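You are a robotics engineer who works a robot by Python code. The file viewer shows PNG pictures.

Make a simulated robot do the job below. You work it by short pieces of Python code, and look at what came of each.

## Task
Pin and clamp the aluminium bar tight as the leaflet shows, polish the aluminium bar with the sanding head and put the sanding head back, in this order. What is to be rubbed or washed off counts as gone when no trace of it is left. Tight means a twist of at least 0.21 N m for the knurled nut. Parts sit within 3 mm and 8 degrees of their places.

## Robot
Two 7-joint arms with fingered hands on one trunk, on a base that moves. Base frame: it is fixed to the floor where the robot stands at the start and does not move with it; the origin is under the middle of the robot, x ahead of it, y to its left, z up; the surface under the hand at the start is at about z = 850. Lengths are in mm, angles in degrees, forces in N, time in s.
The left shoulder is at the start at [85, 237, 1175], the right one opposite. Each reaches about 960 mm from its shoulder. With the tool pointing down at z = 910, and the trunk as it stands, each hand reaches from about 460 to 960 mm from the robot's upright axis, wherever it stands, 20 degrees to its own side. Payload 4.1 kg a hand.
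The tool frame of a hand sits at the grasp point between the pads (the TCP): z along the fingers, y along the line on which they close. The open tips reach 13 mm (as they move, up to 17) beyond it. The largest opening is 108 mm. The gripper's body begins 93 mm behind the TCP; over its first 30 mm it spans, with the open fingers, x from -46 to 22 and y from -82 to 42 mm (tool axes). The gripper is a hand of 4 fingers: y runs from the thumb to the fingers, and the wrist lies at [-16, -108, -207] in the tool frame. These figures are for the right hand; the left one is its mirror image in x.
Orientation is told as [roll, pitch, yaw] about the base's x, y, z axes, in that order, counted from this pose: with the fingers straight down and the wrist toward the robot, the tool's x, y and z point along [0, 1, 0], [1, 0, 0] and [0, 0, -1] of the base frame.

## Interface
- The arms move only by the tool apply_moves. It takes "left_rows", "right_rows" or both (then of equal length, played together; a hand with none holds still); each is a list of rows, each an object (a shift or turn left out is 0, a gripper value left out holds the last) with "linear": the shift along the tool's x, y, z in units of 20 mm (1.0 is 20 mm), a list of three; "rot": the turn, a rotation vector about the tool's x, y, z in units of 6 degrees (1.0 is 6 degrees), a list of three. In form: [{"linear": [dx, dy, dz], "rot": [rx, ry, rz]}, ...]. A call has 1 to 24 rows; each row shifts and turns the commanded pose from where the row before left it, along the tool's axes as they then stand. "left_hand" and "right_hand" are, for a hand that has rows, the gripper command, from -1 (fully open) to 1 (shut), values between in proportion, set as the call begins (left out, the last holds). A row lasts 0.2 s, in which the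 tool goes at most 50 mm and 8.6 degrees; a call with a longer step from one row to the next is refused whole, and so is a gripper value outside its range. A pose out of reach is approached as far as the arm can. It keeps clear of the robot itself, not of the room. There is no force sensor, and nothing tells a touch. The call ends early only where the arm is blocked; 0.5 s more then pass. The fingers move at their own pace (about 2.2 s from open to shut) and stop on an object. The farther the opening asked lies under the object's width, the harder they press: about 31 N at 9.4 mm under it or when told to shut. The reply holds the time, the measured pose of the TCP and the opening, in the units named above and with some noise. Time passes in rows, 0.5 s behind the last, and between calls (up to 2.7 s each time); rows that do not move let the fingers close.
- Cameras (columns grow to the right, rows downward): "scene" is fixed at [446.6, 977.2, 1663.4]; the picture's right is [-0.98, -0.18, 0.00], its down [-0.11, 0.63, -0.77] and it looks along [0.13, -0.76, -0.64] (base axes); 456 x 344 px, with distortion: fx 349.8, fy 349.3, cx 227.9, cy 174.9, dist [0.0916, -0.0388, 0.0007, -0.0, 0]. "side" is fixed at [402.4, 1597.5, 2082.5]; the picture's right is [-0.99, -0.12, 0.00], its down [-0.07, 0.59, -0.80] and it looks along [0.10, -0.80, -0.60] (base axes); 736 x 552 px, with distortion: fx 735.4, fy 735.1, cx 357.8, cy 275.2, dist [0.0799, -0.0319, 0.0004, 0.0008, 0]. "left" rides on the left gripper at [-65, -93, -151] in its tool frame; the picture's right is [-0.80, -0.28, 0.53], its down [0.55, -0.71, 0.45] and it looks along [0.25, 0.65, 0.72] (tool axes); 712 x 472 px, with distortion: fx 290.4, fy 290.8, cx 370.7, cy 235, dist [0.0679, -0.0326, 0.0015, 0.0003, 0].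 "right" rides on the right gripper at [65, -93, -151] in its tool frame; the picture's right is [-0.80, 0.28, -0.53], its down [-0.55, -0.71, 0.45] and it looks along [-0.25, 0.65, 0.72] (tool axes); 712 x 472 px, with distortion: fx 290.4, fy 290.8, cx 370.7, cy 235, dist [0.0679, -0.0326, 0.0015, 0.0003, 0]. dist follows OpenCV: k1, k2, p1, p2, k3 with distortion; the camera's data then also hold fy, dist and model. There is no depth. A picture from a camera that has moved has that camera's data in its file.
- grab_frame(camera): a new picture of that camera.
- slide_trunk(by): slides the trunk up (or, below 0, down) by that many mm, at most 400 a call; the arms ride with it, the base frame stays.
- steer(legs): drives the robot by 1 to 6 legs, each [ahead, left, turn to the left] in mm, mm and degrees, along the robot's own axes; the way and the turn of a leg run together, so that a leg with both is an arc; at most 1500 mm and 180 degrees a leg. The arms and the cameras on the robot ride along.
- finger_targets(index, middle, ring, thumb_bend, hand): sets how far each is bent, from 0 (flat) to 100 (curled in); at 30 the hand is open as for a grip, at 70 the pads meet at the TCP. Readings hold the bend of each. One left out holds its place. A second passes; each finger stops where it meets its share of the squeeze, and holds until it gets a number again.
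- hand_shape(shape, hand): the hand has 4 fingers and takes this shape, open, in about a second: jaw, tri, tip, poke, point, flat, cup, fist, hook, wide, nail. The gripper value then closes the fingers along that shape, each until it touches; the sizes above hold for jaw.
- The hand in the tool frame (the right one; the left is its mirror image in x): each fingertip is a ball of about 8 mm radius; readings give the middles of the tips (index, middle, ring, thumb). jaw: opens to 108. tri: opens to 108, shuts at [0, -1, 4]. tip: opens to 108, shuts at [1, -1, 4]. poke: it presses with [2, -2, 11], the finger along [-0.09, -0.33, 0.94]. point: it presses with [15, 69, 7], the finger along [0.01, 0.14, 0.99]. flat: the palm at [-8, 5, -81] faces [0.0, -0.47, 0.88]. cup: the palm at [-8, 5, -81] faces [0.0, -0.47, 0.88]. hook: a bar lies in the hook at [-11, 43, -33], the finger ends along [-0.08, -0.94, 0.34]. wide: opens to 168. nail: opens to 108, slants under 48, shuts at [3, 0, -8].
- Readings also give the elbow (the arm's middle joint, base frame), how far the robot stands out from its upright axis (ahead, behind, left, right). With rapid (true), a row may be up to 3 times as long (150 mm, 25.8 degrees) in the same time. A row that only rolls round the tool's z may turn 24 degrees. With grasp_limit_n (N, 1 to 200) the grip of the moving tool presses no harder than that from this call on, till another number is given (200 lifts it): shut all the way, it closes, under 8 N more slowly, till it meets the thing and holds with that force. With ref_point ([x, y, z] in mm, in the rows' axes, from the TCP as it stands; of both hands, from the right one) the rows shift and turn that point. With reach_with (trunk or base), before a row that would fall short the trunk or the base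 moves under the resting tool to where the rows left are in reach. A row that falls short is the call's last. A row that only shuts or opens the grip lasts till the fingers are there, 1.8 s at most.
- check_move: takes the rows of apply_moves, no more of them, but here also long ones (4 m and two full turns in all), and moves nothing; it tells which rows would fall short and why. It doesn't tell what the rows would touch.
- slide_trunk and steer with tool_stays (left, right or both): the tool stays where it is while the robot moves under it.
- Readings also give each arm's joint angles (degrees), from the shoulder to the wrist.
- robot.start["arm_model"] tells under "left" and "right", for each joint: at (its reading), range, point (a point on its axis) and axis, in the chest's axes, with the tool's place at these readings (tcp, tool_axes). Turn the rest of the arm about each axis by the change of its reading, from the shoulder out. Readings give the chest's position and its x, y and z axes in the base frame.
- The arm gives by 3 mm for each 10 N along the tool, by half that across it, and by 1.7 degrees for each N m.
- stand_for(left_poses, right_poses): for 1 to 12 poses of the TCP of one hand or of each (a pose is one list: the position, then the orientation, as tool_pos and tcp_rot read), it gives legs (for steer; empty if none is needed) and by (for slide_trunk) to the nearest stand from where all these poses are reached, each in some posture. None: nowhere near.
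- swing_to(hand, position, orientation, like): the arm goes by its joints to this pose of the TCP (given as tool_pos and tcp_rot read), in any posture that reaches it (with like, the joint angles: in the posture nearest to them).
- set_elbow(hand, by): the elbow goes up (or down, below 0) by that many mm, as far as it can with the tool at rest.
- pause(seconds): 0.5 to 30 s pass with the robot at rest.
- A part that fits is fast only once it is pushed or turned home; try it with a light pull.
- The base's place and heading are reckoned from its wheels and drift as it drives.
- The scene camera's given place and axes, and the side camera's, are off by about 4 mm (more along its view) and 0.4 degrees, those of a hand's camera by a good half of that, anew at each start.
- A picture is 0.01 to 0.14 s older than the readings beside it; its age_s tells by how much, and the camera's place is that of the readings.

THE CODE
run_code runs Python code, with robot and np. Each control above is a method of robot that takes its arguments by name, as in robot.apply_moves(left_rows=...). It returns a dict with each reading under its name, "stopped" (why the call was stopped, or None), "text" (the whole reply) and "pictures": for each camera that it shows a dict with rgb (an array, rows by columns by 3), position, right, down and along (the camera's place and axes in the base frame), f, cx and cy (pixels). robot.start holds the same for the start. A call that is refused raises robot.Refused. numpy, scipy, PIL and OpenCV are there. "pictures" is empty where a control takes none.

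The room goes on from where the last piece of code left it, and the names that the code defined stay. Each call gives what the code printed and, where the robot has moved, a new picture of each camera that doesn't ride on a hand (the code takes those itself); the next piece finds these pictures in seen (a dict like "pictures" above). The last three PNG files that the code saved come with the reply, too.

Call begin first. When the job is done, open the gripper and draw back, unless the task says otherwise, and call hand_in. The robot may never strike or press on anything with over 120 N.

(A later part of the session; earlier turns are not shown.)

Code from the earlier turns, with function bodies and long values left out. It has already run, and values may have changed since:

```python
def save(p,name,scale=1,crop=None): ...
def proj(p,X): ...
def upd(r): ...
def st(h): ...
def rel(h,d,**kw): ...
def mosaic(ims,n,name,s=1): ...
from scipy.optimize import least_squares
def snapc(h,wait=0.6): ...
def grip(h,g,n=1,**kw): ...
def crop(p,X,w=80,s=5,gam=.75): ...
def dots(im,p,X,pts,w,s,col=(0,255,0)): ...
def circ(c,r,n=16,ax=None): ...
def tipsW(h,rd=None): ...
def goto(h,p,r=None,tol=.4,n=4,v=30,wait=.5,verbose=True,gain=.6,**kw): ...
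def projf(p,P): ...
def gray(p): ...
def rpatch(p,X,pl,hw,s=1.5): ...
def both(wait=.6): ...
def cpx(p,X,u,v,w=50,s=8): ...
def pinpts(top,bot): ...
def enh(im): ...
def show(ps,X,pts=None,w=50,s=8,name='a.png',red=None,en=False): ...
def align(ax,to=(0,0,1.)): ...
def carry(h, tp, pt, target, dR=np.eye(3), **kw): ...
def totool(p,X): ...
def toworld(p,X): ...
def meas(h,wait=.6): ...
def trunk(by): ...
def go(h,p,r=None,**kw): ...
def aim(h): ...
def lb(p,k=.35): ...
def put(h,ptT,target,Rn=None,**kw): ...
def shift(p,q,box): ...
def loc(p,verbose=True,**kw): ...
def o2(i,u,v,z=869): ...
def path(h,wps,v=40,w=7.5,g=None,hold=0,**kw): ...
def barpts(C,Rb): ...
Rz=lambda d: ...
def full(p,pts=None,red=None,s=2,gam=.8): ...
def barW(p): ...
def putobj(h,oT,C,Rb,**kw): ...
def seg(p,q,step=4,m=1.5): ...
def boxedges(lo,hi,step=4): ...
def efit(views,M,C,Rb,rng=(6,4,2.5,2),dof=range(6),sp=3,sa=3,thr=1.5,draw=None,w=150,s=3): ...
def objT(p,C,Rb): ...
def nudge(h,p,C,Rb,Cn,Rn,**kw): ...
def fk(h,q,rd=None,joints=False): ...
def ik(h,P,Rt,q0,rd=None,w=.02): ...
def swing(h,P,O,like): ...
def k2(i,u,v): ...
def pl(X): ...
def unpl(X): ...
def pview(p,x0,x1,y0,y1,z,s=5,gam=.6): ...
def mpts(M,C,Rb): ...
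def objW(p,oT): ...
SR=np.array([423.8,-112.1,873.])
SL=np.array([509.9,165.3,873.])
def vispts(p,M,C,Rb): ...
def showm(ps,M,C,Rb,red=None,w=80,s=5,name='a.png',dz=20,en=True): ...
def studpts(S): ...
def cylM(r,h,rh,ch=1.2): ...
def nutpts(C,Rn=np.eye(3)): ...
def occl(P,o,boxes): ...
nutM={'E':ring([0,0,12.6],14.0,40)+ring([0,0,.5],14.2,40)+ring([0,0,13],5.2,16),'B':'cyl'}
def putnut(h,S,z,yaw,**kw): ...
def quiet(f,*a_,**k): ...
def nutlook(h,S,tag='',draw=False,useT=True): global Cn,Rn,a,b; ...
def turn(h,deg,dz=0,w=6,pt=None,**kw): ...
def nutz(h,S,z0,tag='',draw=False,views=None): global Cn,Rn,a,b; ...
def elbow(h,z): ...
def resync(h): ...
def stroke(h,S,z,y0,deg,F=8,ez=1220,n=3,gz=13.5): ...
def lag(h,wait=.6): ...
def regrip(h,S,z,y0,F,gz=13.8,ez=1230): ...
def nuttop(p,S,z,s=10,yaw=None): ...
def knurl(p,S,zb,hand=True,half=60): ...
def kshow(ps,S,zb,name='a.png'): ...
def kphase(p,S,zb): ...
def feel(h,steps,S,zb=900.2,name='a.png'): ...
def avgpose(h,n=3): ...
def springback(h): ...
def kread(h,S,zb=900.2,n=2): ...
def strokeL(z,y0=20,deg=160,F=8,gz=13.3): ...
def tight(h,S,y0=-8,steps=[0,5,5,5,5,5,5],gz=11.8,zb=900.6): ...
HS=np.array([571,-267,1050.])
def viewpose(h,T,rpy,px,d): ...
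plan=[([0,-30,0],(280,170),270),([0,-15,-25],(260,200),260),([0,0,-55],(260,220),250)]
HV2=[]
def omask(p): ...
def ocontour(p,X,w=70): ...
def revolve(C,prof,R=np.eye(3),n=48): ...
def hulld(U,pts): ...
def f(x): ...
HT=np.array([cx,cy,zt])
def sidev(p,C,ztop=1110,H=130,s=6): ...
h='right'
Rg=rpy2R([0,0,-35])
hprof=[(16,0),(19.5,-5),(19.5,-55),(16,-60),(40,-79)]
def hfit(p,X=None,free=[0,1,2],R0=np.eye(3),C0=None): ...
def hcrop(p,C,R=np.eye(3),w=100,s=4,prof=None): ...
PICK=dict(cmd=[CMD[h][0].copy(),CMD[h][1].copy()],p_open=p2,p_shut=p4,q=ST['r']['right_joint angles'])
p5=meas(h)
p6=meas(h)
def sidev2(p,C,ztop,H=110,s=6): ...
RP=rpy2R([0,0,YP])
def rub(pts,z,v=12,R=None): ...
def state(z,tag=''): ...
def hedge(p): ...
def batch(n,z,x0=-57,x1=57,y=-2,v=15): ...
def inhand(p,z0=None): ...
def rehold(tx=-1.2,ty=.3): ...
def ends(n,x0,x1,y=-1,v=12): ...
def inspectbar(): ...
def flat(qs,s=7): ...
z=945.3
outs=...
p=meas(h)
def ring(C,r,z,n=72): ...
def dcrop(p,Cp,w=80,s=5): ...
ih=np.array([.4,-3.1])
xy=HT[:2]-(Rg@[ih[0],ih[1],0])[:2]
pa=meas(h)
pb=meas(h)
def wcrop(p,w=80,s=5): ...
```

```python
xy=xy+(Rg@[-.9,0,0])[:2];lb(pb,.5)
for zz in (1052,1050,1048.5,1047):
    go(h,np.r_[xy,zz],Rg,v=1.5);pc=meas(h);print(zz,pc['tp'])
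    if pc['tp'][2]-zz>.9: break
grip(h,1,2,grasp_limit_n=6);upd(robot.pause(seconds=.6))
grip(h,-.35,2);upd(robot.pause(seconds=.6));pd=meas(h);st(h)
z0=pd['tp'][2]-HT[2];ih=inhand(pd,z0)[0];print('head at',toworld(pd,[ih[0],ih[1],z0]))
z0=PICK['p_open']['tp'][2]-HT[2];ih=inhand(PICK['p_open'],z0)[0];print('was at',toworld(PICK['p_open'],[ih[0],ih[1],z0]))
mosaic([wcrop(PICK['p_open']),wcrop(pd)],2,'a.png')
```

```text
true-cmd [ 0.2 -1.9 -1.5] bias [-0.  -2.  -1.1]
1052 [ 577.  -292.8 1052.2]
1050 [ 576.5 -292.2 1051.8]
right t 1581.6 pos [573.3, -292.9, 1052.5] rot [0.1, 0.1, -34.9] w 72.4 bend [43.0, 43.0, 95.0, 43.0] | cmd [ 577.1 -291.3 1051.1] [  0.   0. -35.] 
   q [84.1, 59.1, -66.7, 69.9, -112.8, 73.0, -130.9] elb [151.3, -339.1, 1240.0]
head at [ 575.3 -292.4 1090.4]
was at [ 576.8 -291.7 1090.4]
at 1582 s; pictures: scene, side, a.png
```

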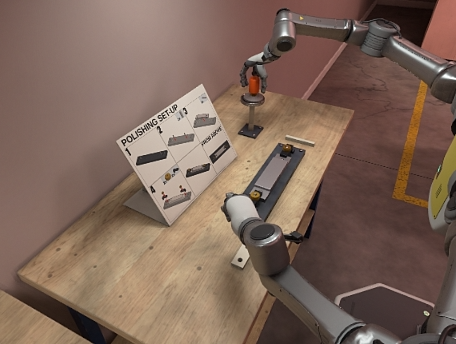

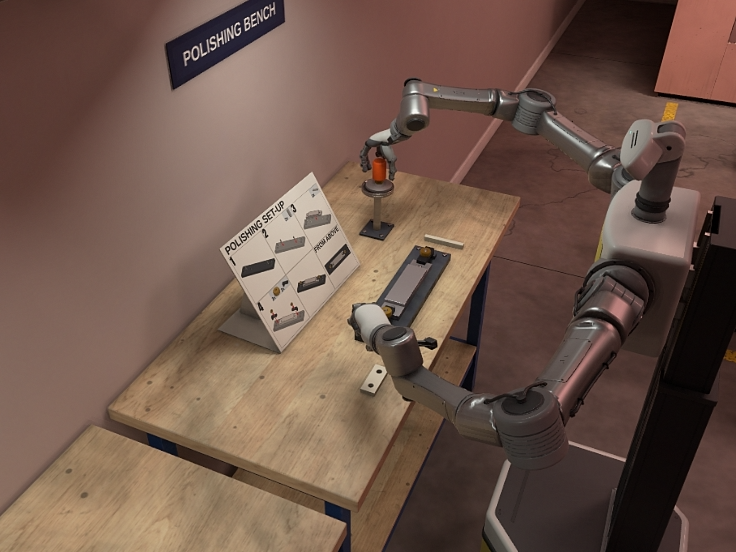

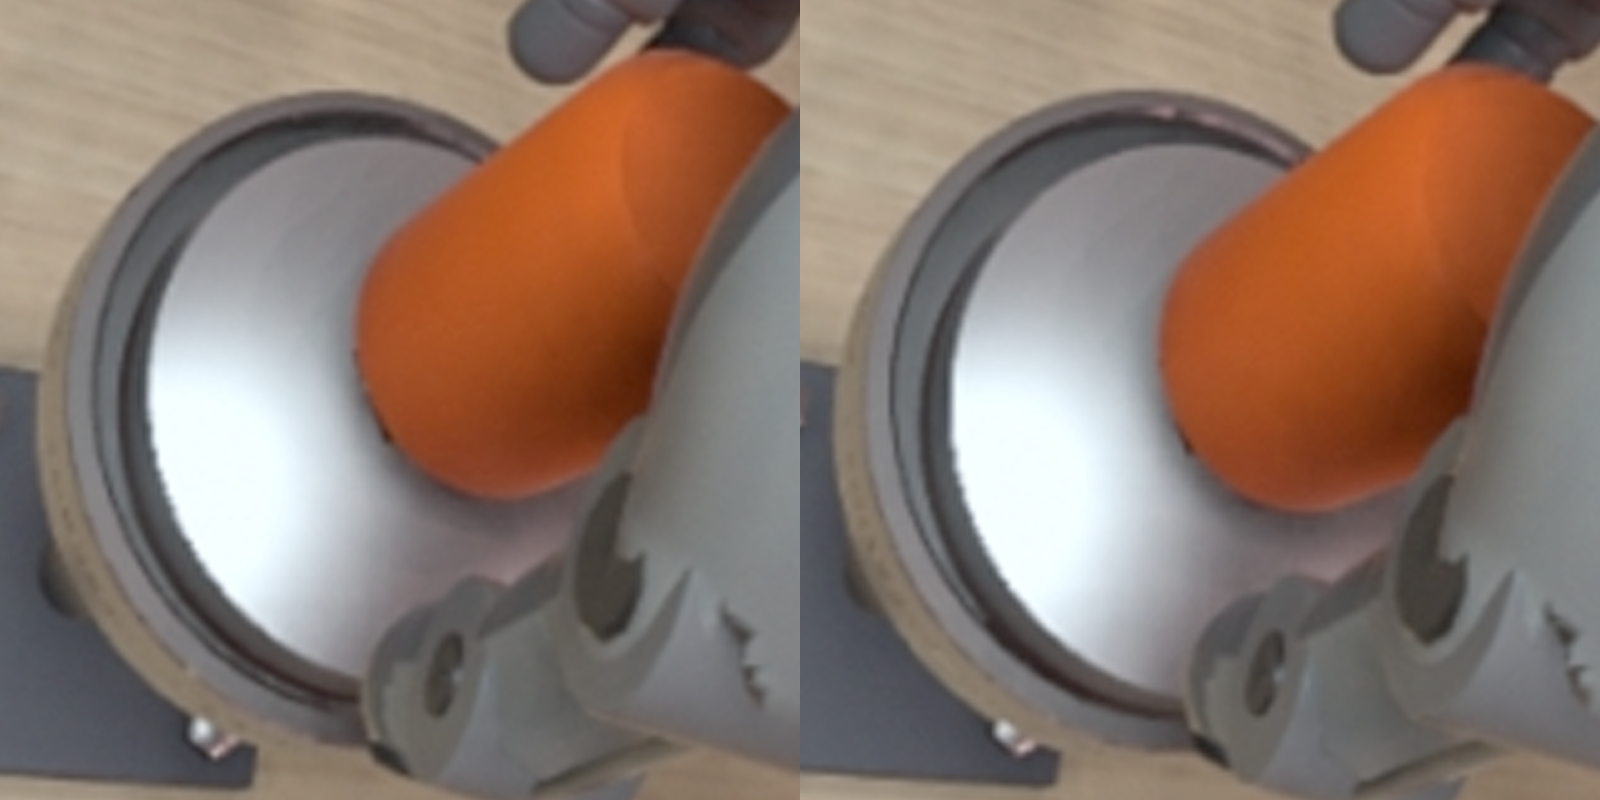

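```python
rel(h,[0,0,85],v=8)
rel(h,[-100,10,0],v=15)
HV3=[]
for rpy,px,d in plan[::-1][:2]:
    P=viewpose('right',HS,rpy,px,d+10);resync(h)
    go(h,P,rpy,v=20,w=5);HV3.append(meas(h,.8))
save(np.hstack([sidev(HV2[1],HT,1110,150,5),sidev(HV3[1],HT,1110,150,5)]),'a.png')
def hf(views):
    cs_=[ocontour(p,HT-[0,0,30])[::6] for p in views]
    f=lambda x:np.concatenate([hulld(proj(p,revolve(x,hprof[:4])),c) for p,c in zip(views,cs_)])
    return least_squares(f,HT,loss='soft_l1',f_scale=.5).x
print(hf(HV2[1:]),hf(HV3))
```

```text
[ 574.4 -289.7 1092. ] [ 573.5 -290.5 1091.3]
at 1593 s; pictures: scene, side, a.png
```

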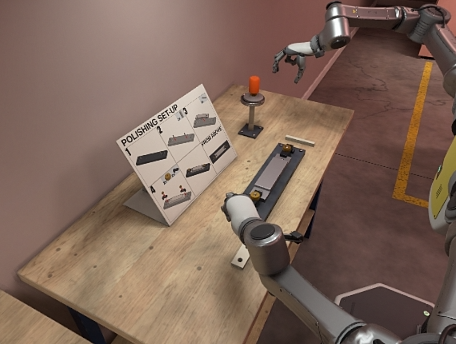

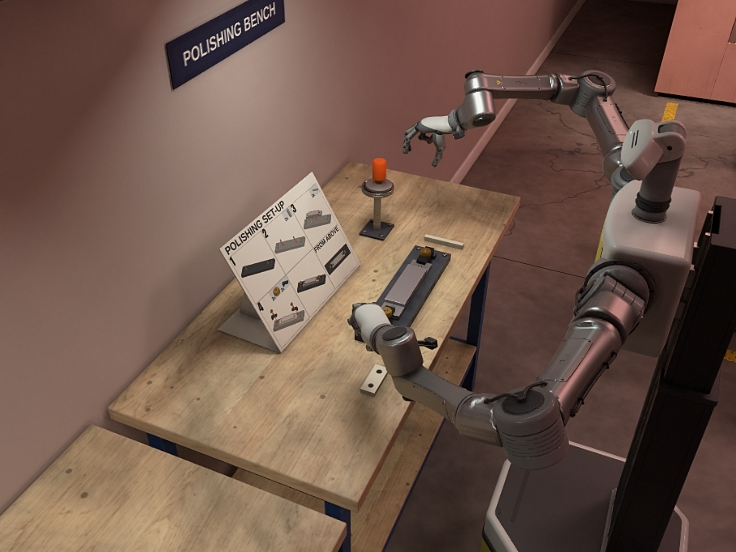

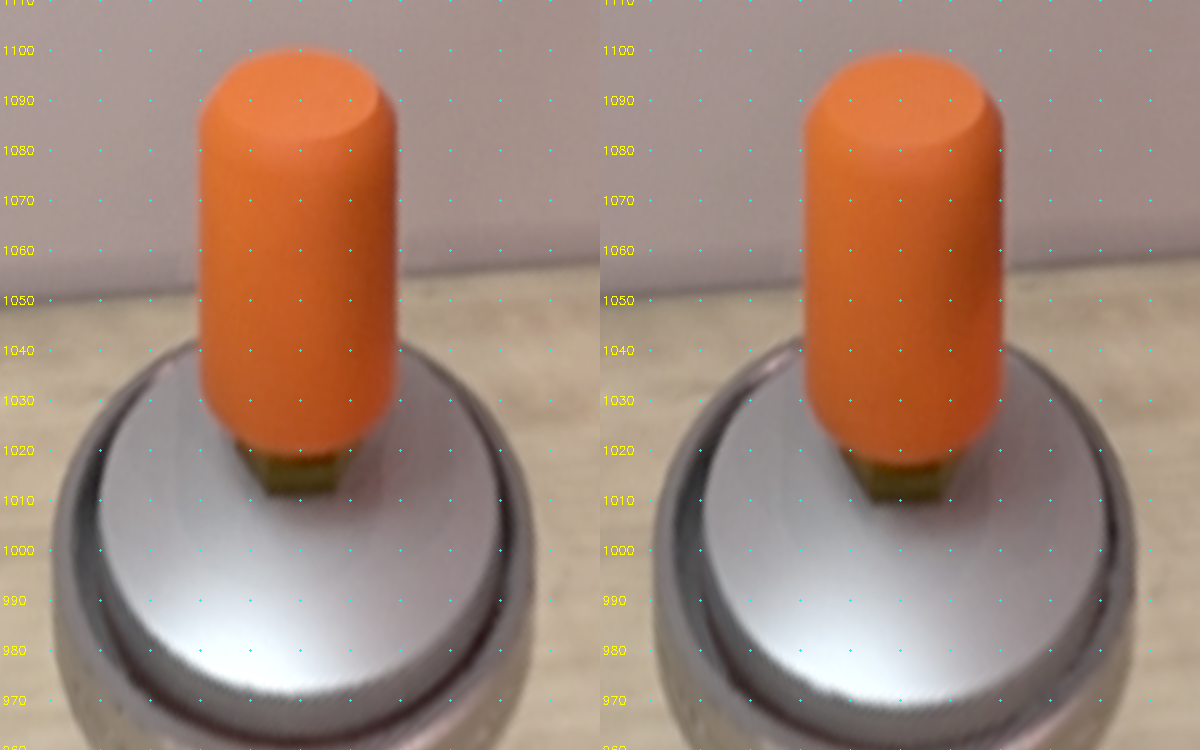

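```python
resync('left');go('left',[500,480,1040],[0,-20,-30],v=25,w=5)
resync(h);go(h,[440,-200,1050],[0,0,-35],v=25,w=5);elbow(h,1220);resync(h)
F=[]
go(h,[SR[0],SR[1],960],[0,0,-50],v=20,w=5);F.append(meas(h));print('right knurl',kread(h,SR,900.2,2))
go(h,[450,-60,1000],[0,0,-10],v=20,w=5);F.append(meas(h))
go(h,[490,70,1000],[0,0,-10],v=20,w=5);F.append(meas(h))
go(h,[SL[0],SL[1],975],[0,0,-50],v=20,w=5);p=meas(h);lb(p,.8)
go(h,[SL[0],SL[1],932],[0,0,-50],v=10,w=5);F.append(meas(h));print('left knurl',kread(h,SL,900.6,3))
go(h,[SL[0],SL[1],1000],[0,0,-40],v=12,w=5)
print(quiet(efit,F[:2],nutM,np.r_[SR[:2],900.5],np.eye(3),dof=[0,1,2],rng=(4,3,2,2))[0],SR)
print(quiet(efit,F[2:],nutM,np.r_[SL[:2],900.5],np.eye(3),dof=[0,1,2],rng=(4,3,2,2))[0],SL)
save(np.vstack([pview(F[1],-200,200,-50,50,27,4,gam=.7),pview(F[2],-200,200,-50,50,27,4,gam=.7)]),'a.png')
mosaic([crop(F[0],np.r_[SR[:2],895],90,4),crop(F[3],np.r_[SL[:2],895],90,4)],2,'b.png')
```

```text
right knurl [(1.2, 1.3), (1.1, 1.5)]
  true-cmd [-1.   2.9  2.7] bias [-0.8  2.3  2.2]
left knurl [(5.0, 6.3), (5.3, 5.6), (5.2, 6.6)]
[ 423.3 -110.6  904.1] [ 423.8 -112.1  873. ]
[509.4 165.1 901.4] [509.9 165.3 873. ]
at 1615 s; pictures: scene, side, a.png, b.png
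```

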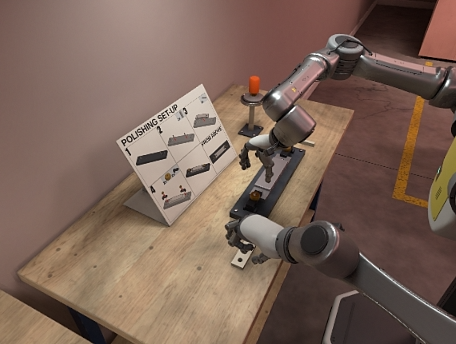

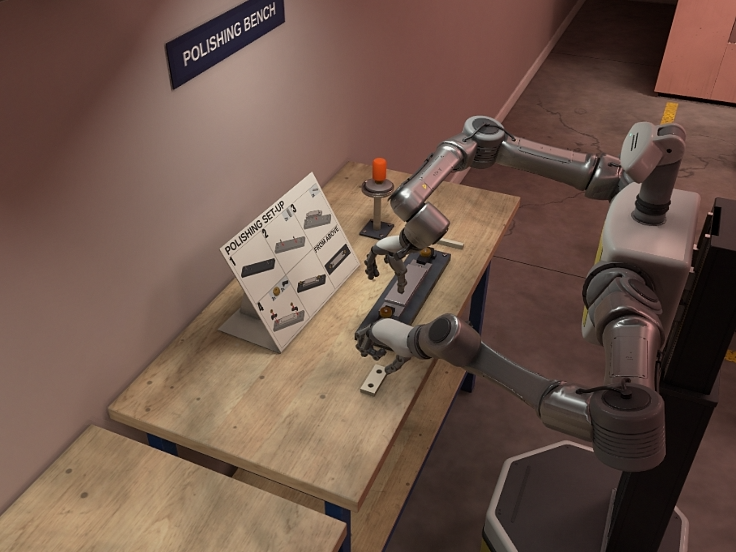

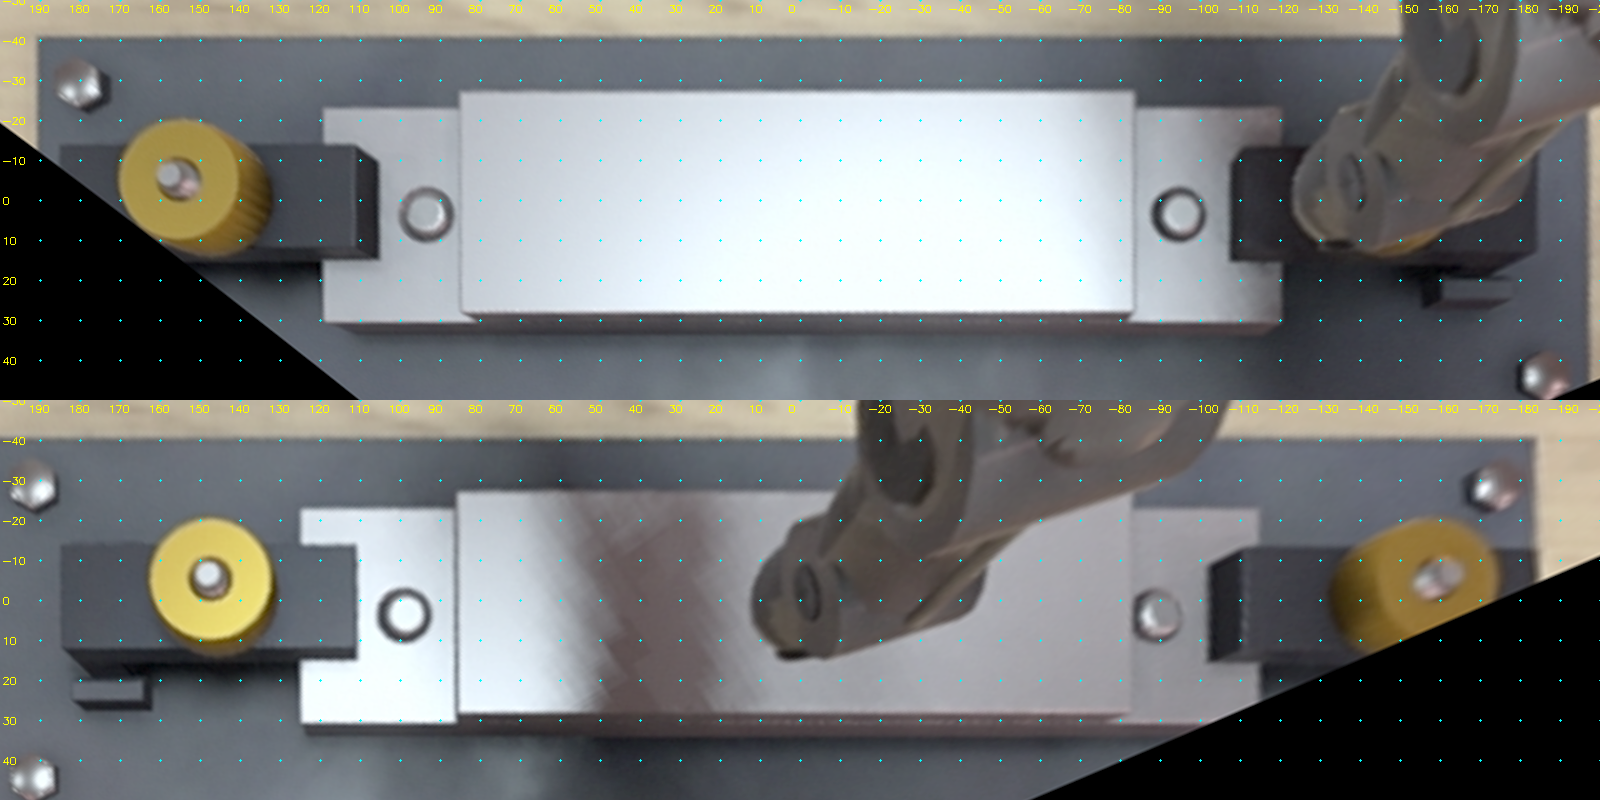

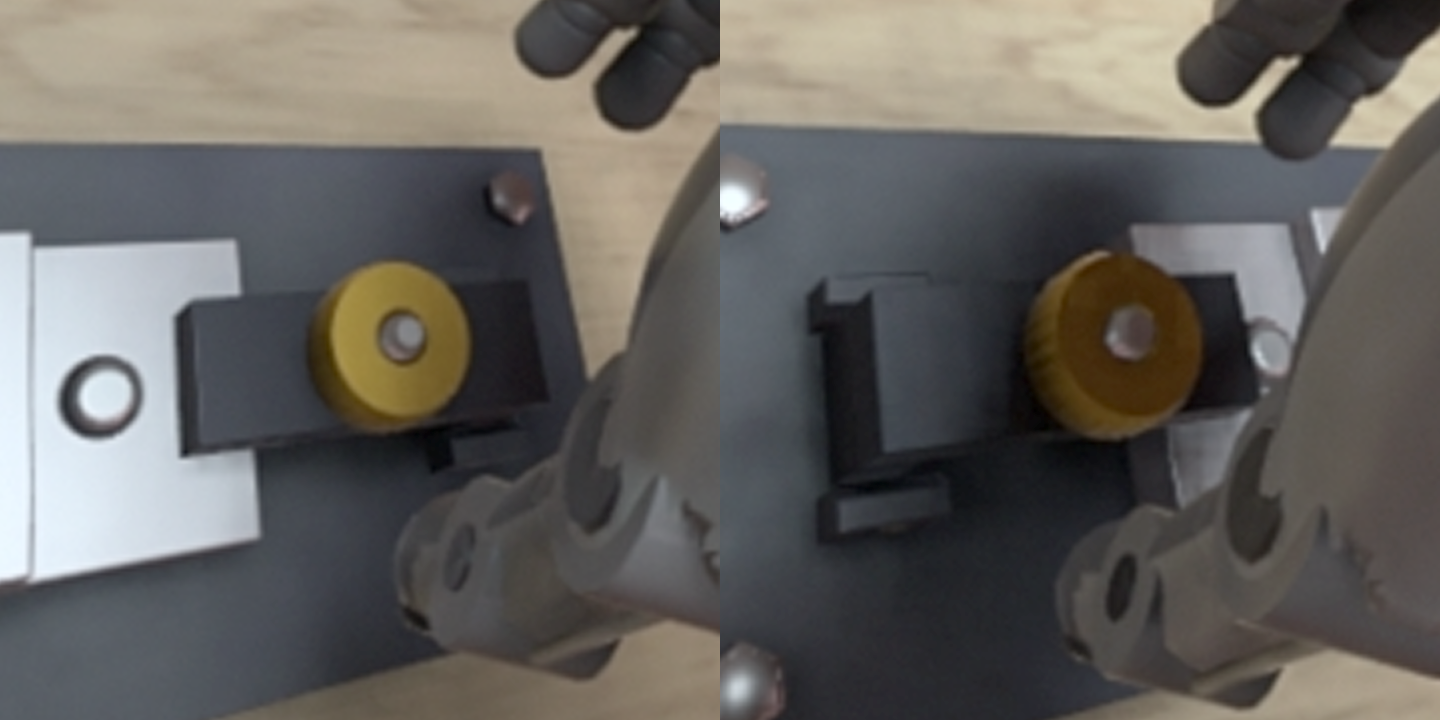

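```python
go(h,[440,-190,990],[0,-10,0],v=25,w=5);F.append(meas(h))
print(quiet(efit,[F[0],F[2],F[4]],nutM,np.r_[SR[:2],900.5],np.eye(3),dof=[0,1,2],rng=(4,3,2,2))[0],SR)
print(quiet(efit,[F[1],F[2],F[3]],nutM,np.r_[SL[:2],900.5],np.eye(3),dof=[0,1,2],rng=(4,3,2,2))[0],SL)
save(crop(F[4],np.r_[SR[:2],895],100,5),'b.png')
```

```text
[ 423.8 -112.1  901.3] [ 423.8 -112.1  873. ]
[509.5 165.  901.3] [509.9 165.3 873. ]
at 1620 s; pictures: scene, side, b.png
```

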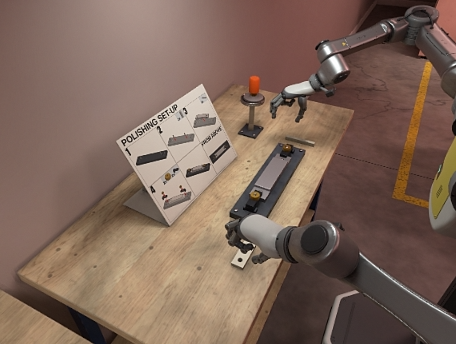

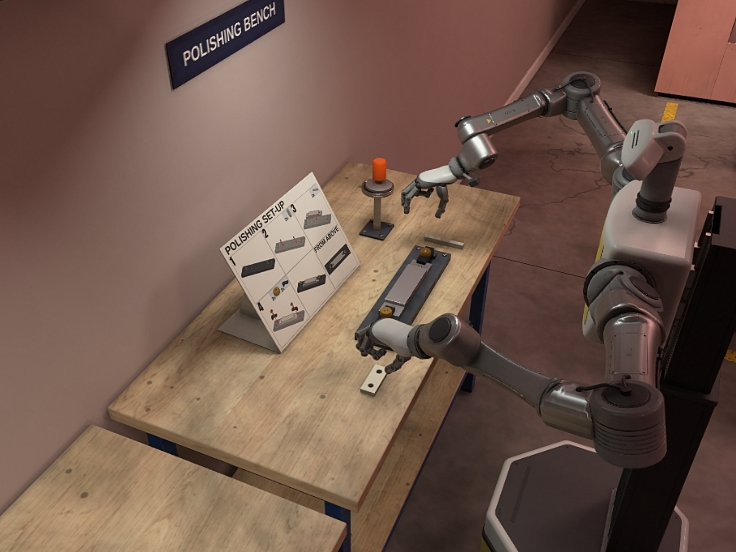

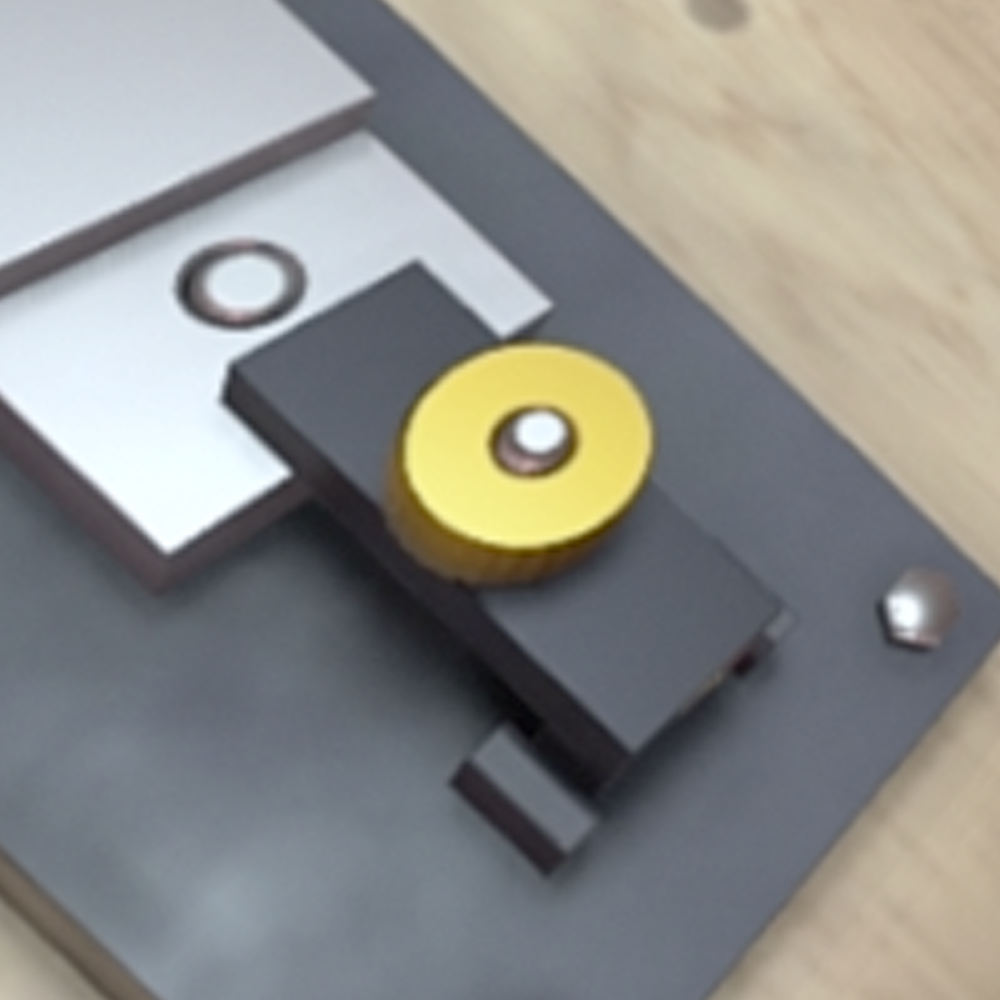

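```python
go(h,[380,-220,1070],[0,-15,-15],v=20,w=5);grip(h,-1,2,grasp_limit_n=200)
go('left',[470,480,1080],[0,-20,-25],v=20,w=5);grip('left',-1,2,grasp_limit_n=200)
upd(robot.pause(seconds=1.5));st('left');st('right')
s0=robot.start['pictures']['side']['rgb'];s1=robot.grab_frame(camera='side')['pictures']['side']['rgb']
save(np.hstack([s0[130:430,200:530],s1[130:430,200:530]]),'a.png',2.5)
```

```text
!! chest axes: [[0.9569, -0.2905, -0.0022], [0.2905, 0.9569, -0.0005], [0.0023, -0.0001, 1.0]]
Traceback (most recent call last):
  File "code134", line 2, in <module>
    go('left',[470,480,1080],[0,-20,-25],v=20,w=5);grip('left',-1,2,grasp_limit_n=200)
    ~~^^^^^^^^^^^^^^^^^^^^^^^^^^^^^^^^^^^^^^^^^^^^
  File "code26", line 3, in go
    def go(h,p,r=None,**kw): return mv(h,np.array(p,float)-BIAS[h],r,**kw)
                                    ~~^^^^^^^^^^^^^^^^^^^^^^^^^^^^^^^^^^^^
  File "code4", line 39, in mv
    def mv(h,p=None,r=None,**kw): return path(h,[(p,r)],**kw)
                                         ~~~~^^^^^^^^^^^^^^^^
  File "code37", line 10, in path
    print('!!',r['text'][r['text'].find('chest axes'):]);upd(robot.pause(seconds=.6));sync(h);BIAS[h]=np.zeros(3);raise RuntimeError('move cut short')
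                                                                                                                  ^^^^^^^^^^^^^^^^^^^^^^^^^^^^^^^^^^^^
RuntimeError: move cut short
at 1625 s; pictures: scene, side
```

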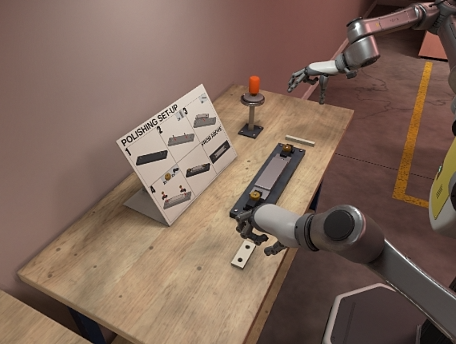

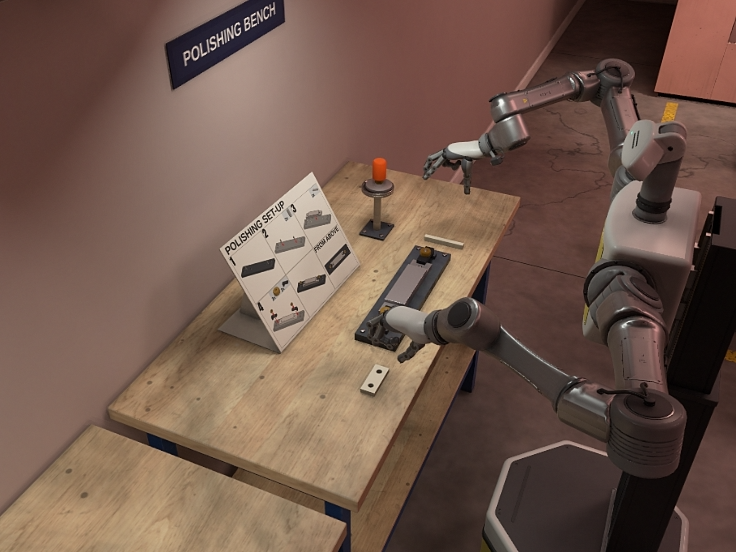

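```python
st('left')
grip('left',-1,2,grasp_limit_n=200)
upd(robot.pause(seconds=1.5));st('left');st('right')
s0=robot.start['pictures']['side']['rgb'];s1=robot.grab_frame(camera='side')['pictures']['side']['rgb']
save(np.hstack([s0[130:430,200:530],s1[130:430,200:530]]),'a.png',2.5)
```

```text
left t 1624.8 pos [474.6, 480.0, 1074.3] rot [0.1, -20.0, -26.4] w 43.1 bend [54.0, 54.0, 95.0, 54.0] | cmd [ 474.6  480.  1074.3] [  0.1 -20.  -26.4] 
   q [-65.0, 91.7, 57.6, 144.0, 46.6, -35.3, 57.6] elb [75.5, 804.9, 1245.6]
left t 1627.9 pos [474.6, 480.0, 1074.3] rot [0.1, -20.0, -26.4] w 105.4 bend [30.0, 30.0, 95.0, 31.0] | cmd [ 474.6  480.  1074.3] [  0.1 -20.  -26.4] 
   q [-65.0, 91.7, 57.6, 144.0, 46.6, -35.3, 57.6] elb [75.5, 804.9, 1245.6]
right t 1627.9 pos [377.7, -221.8, 1067.1] rot [0.2, -15.2, -15.1] w 106.5 bend [31.0, 30.0, 95.0, 30.0] | cmd [ 380.8 -222.3 1067.8] [  0. -15. -15.] 
   q [90.4, 91.3, -78.9, 125.1, -119.3, 56.4, -113.3] elb [-39.7, -395.7, 1302.5]
at 1628 s; pictures: scene, side, a.png
```

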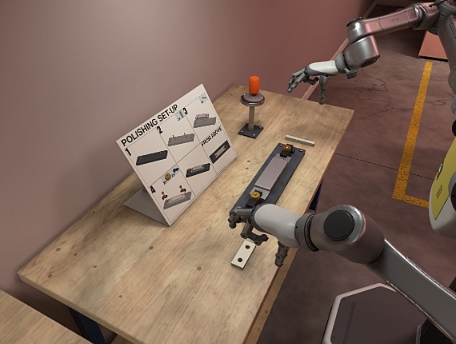

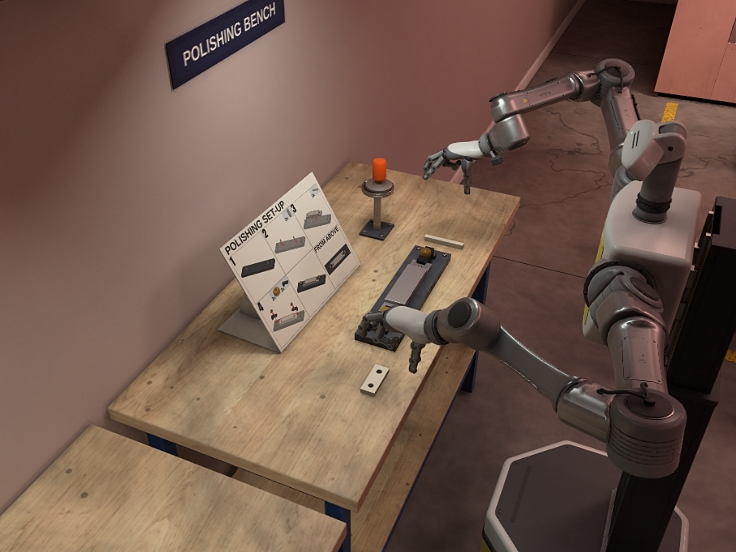

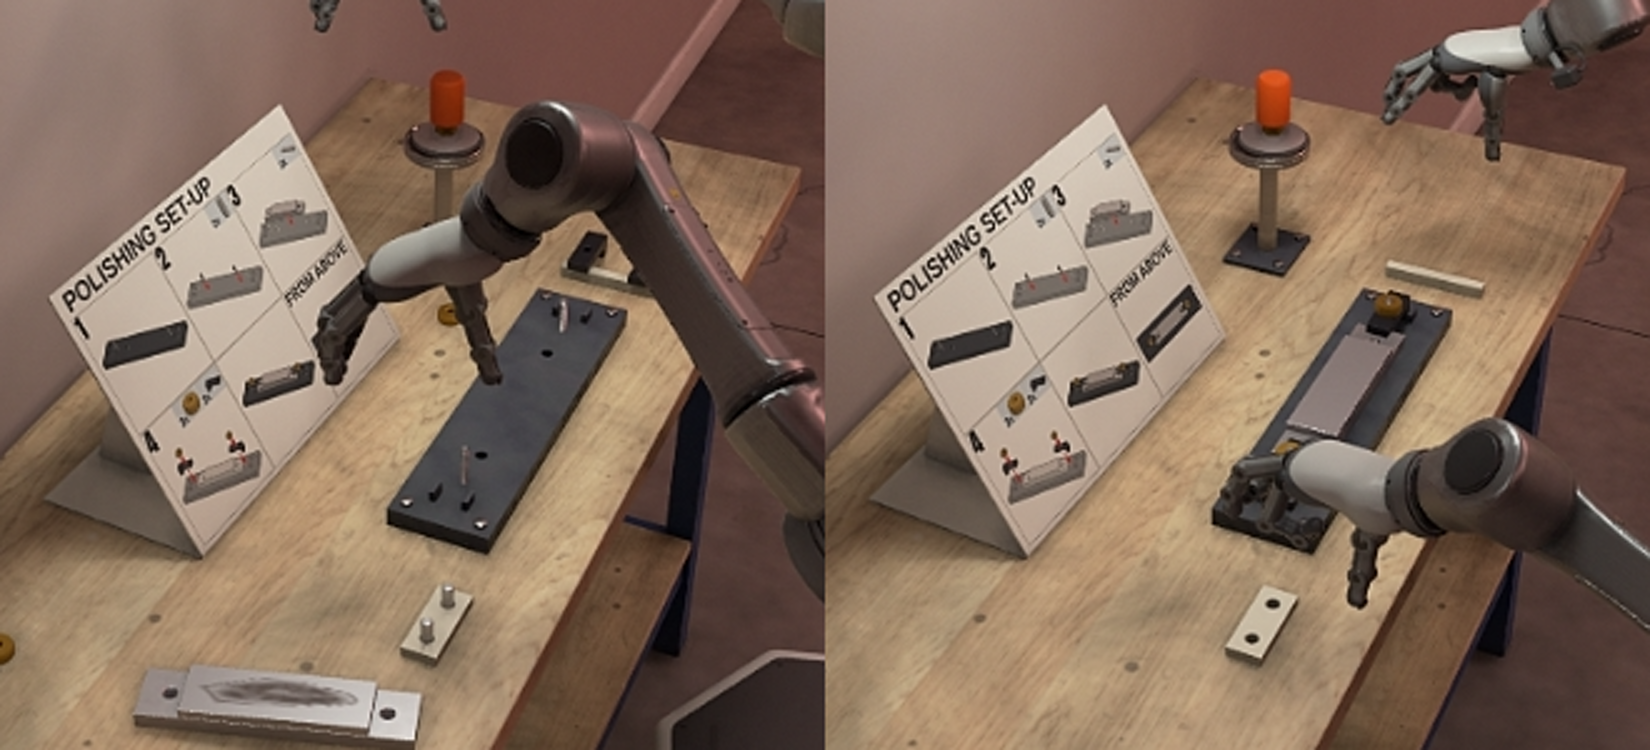

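Request:
hand_in()

```text
Handed in.
```

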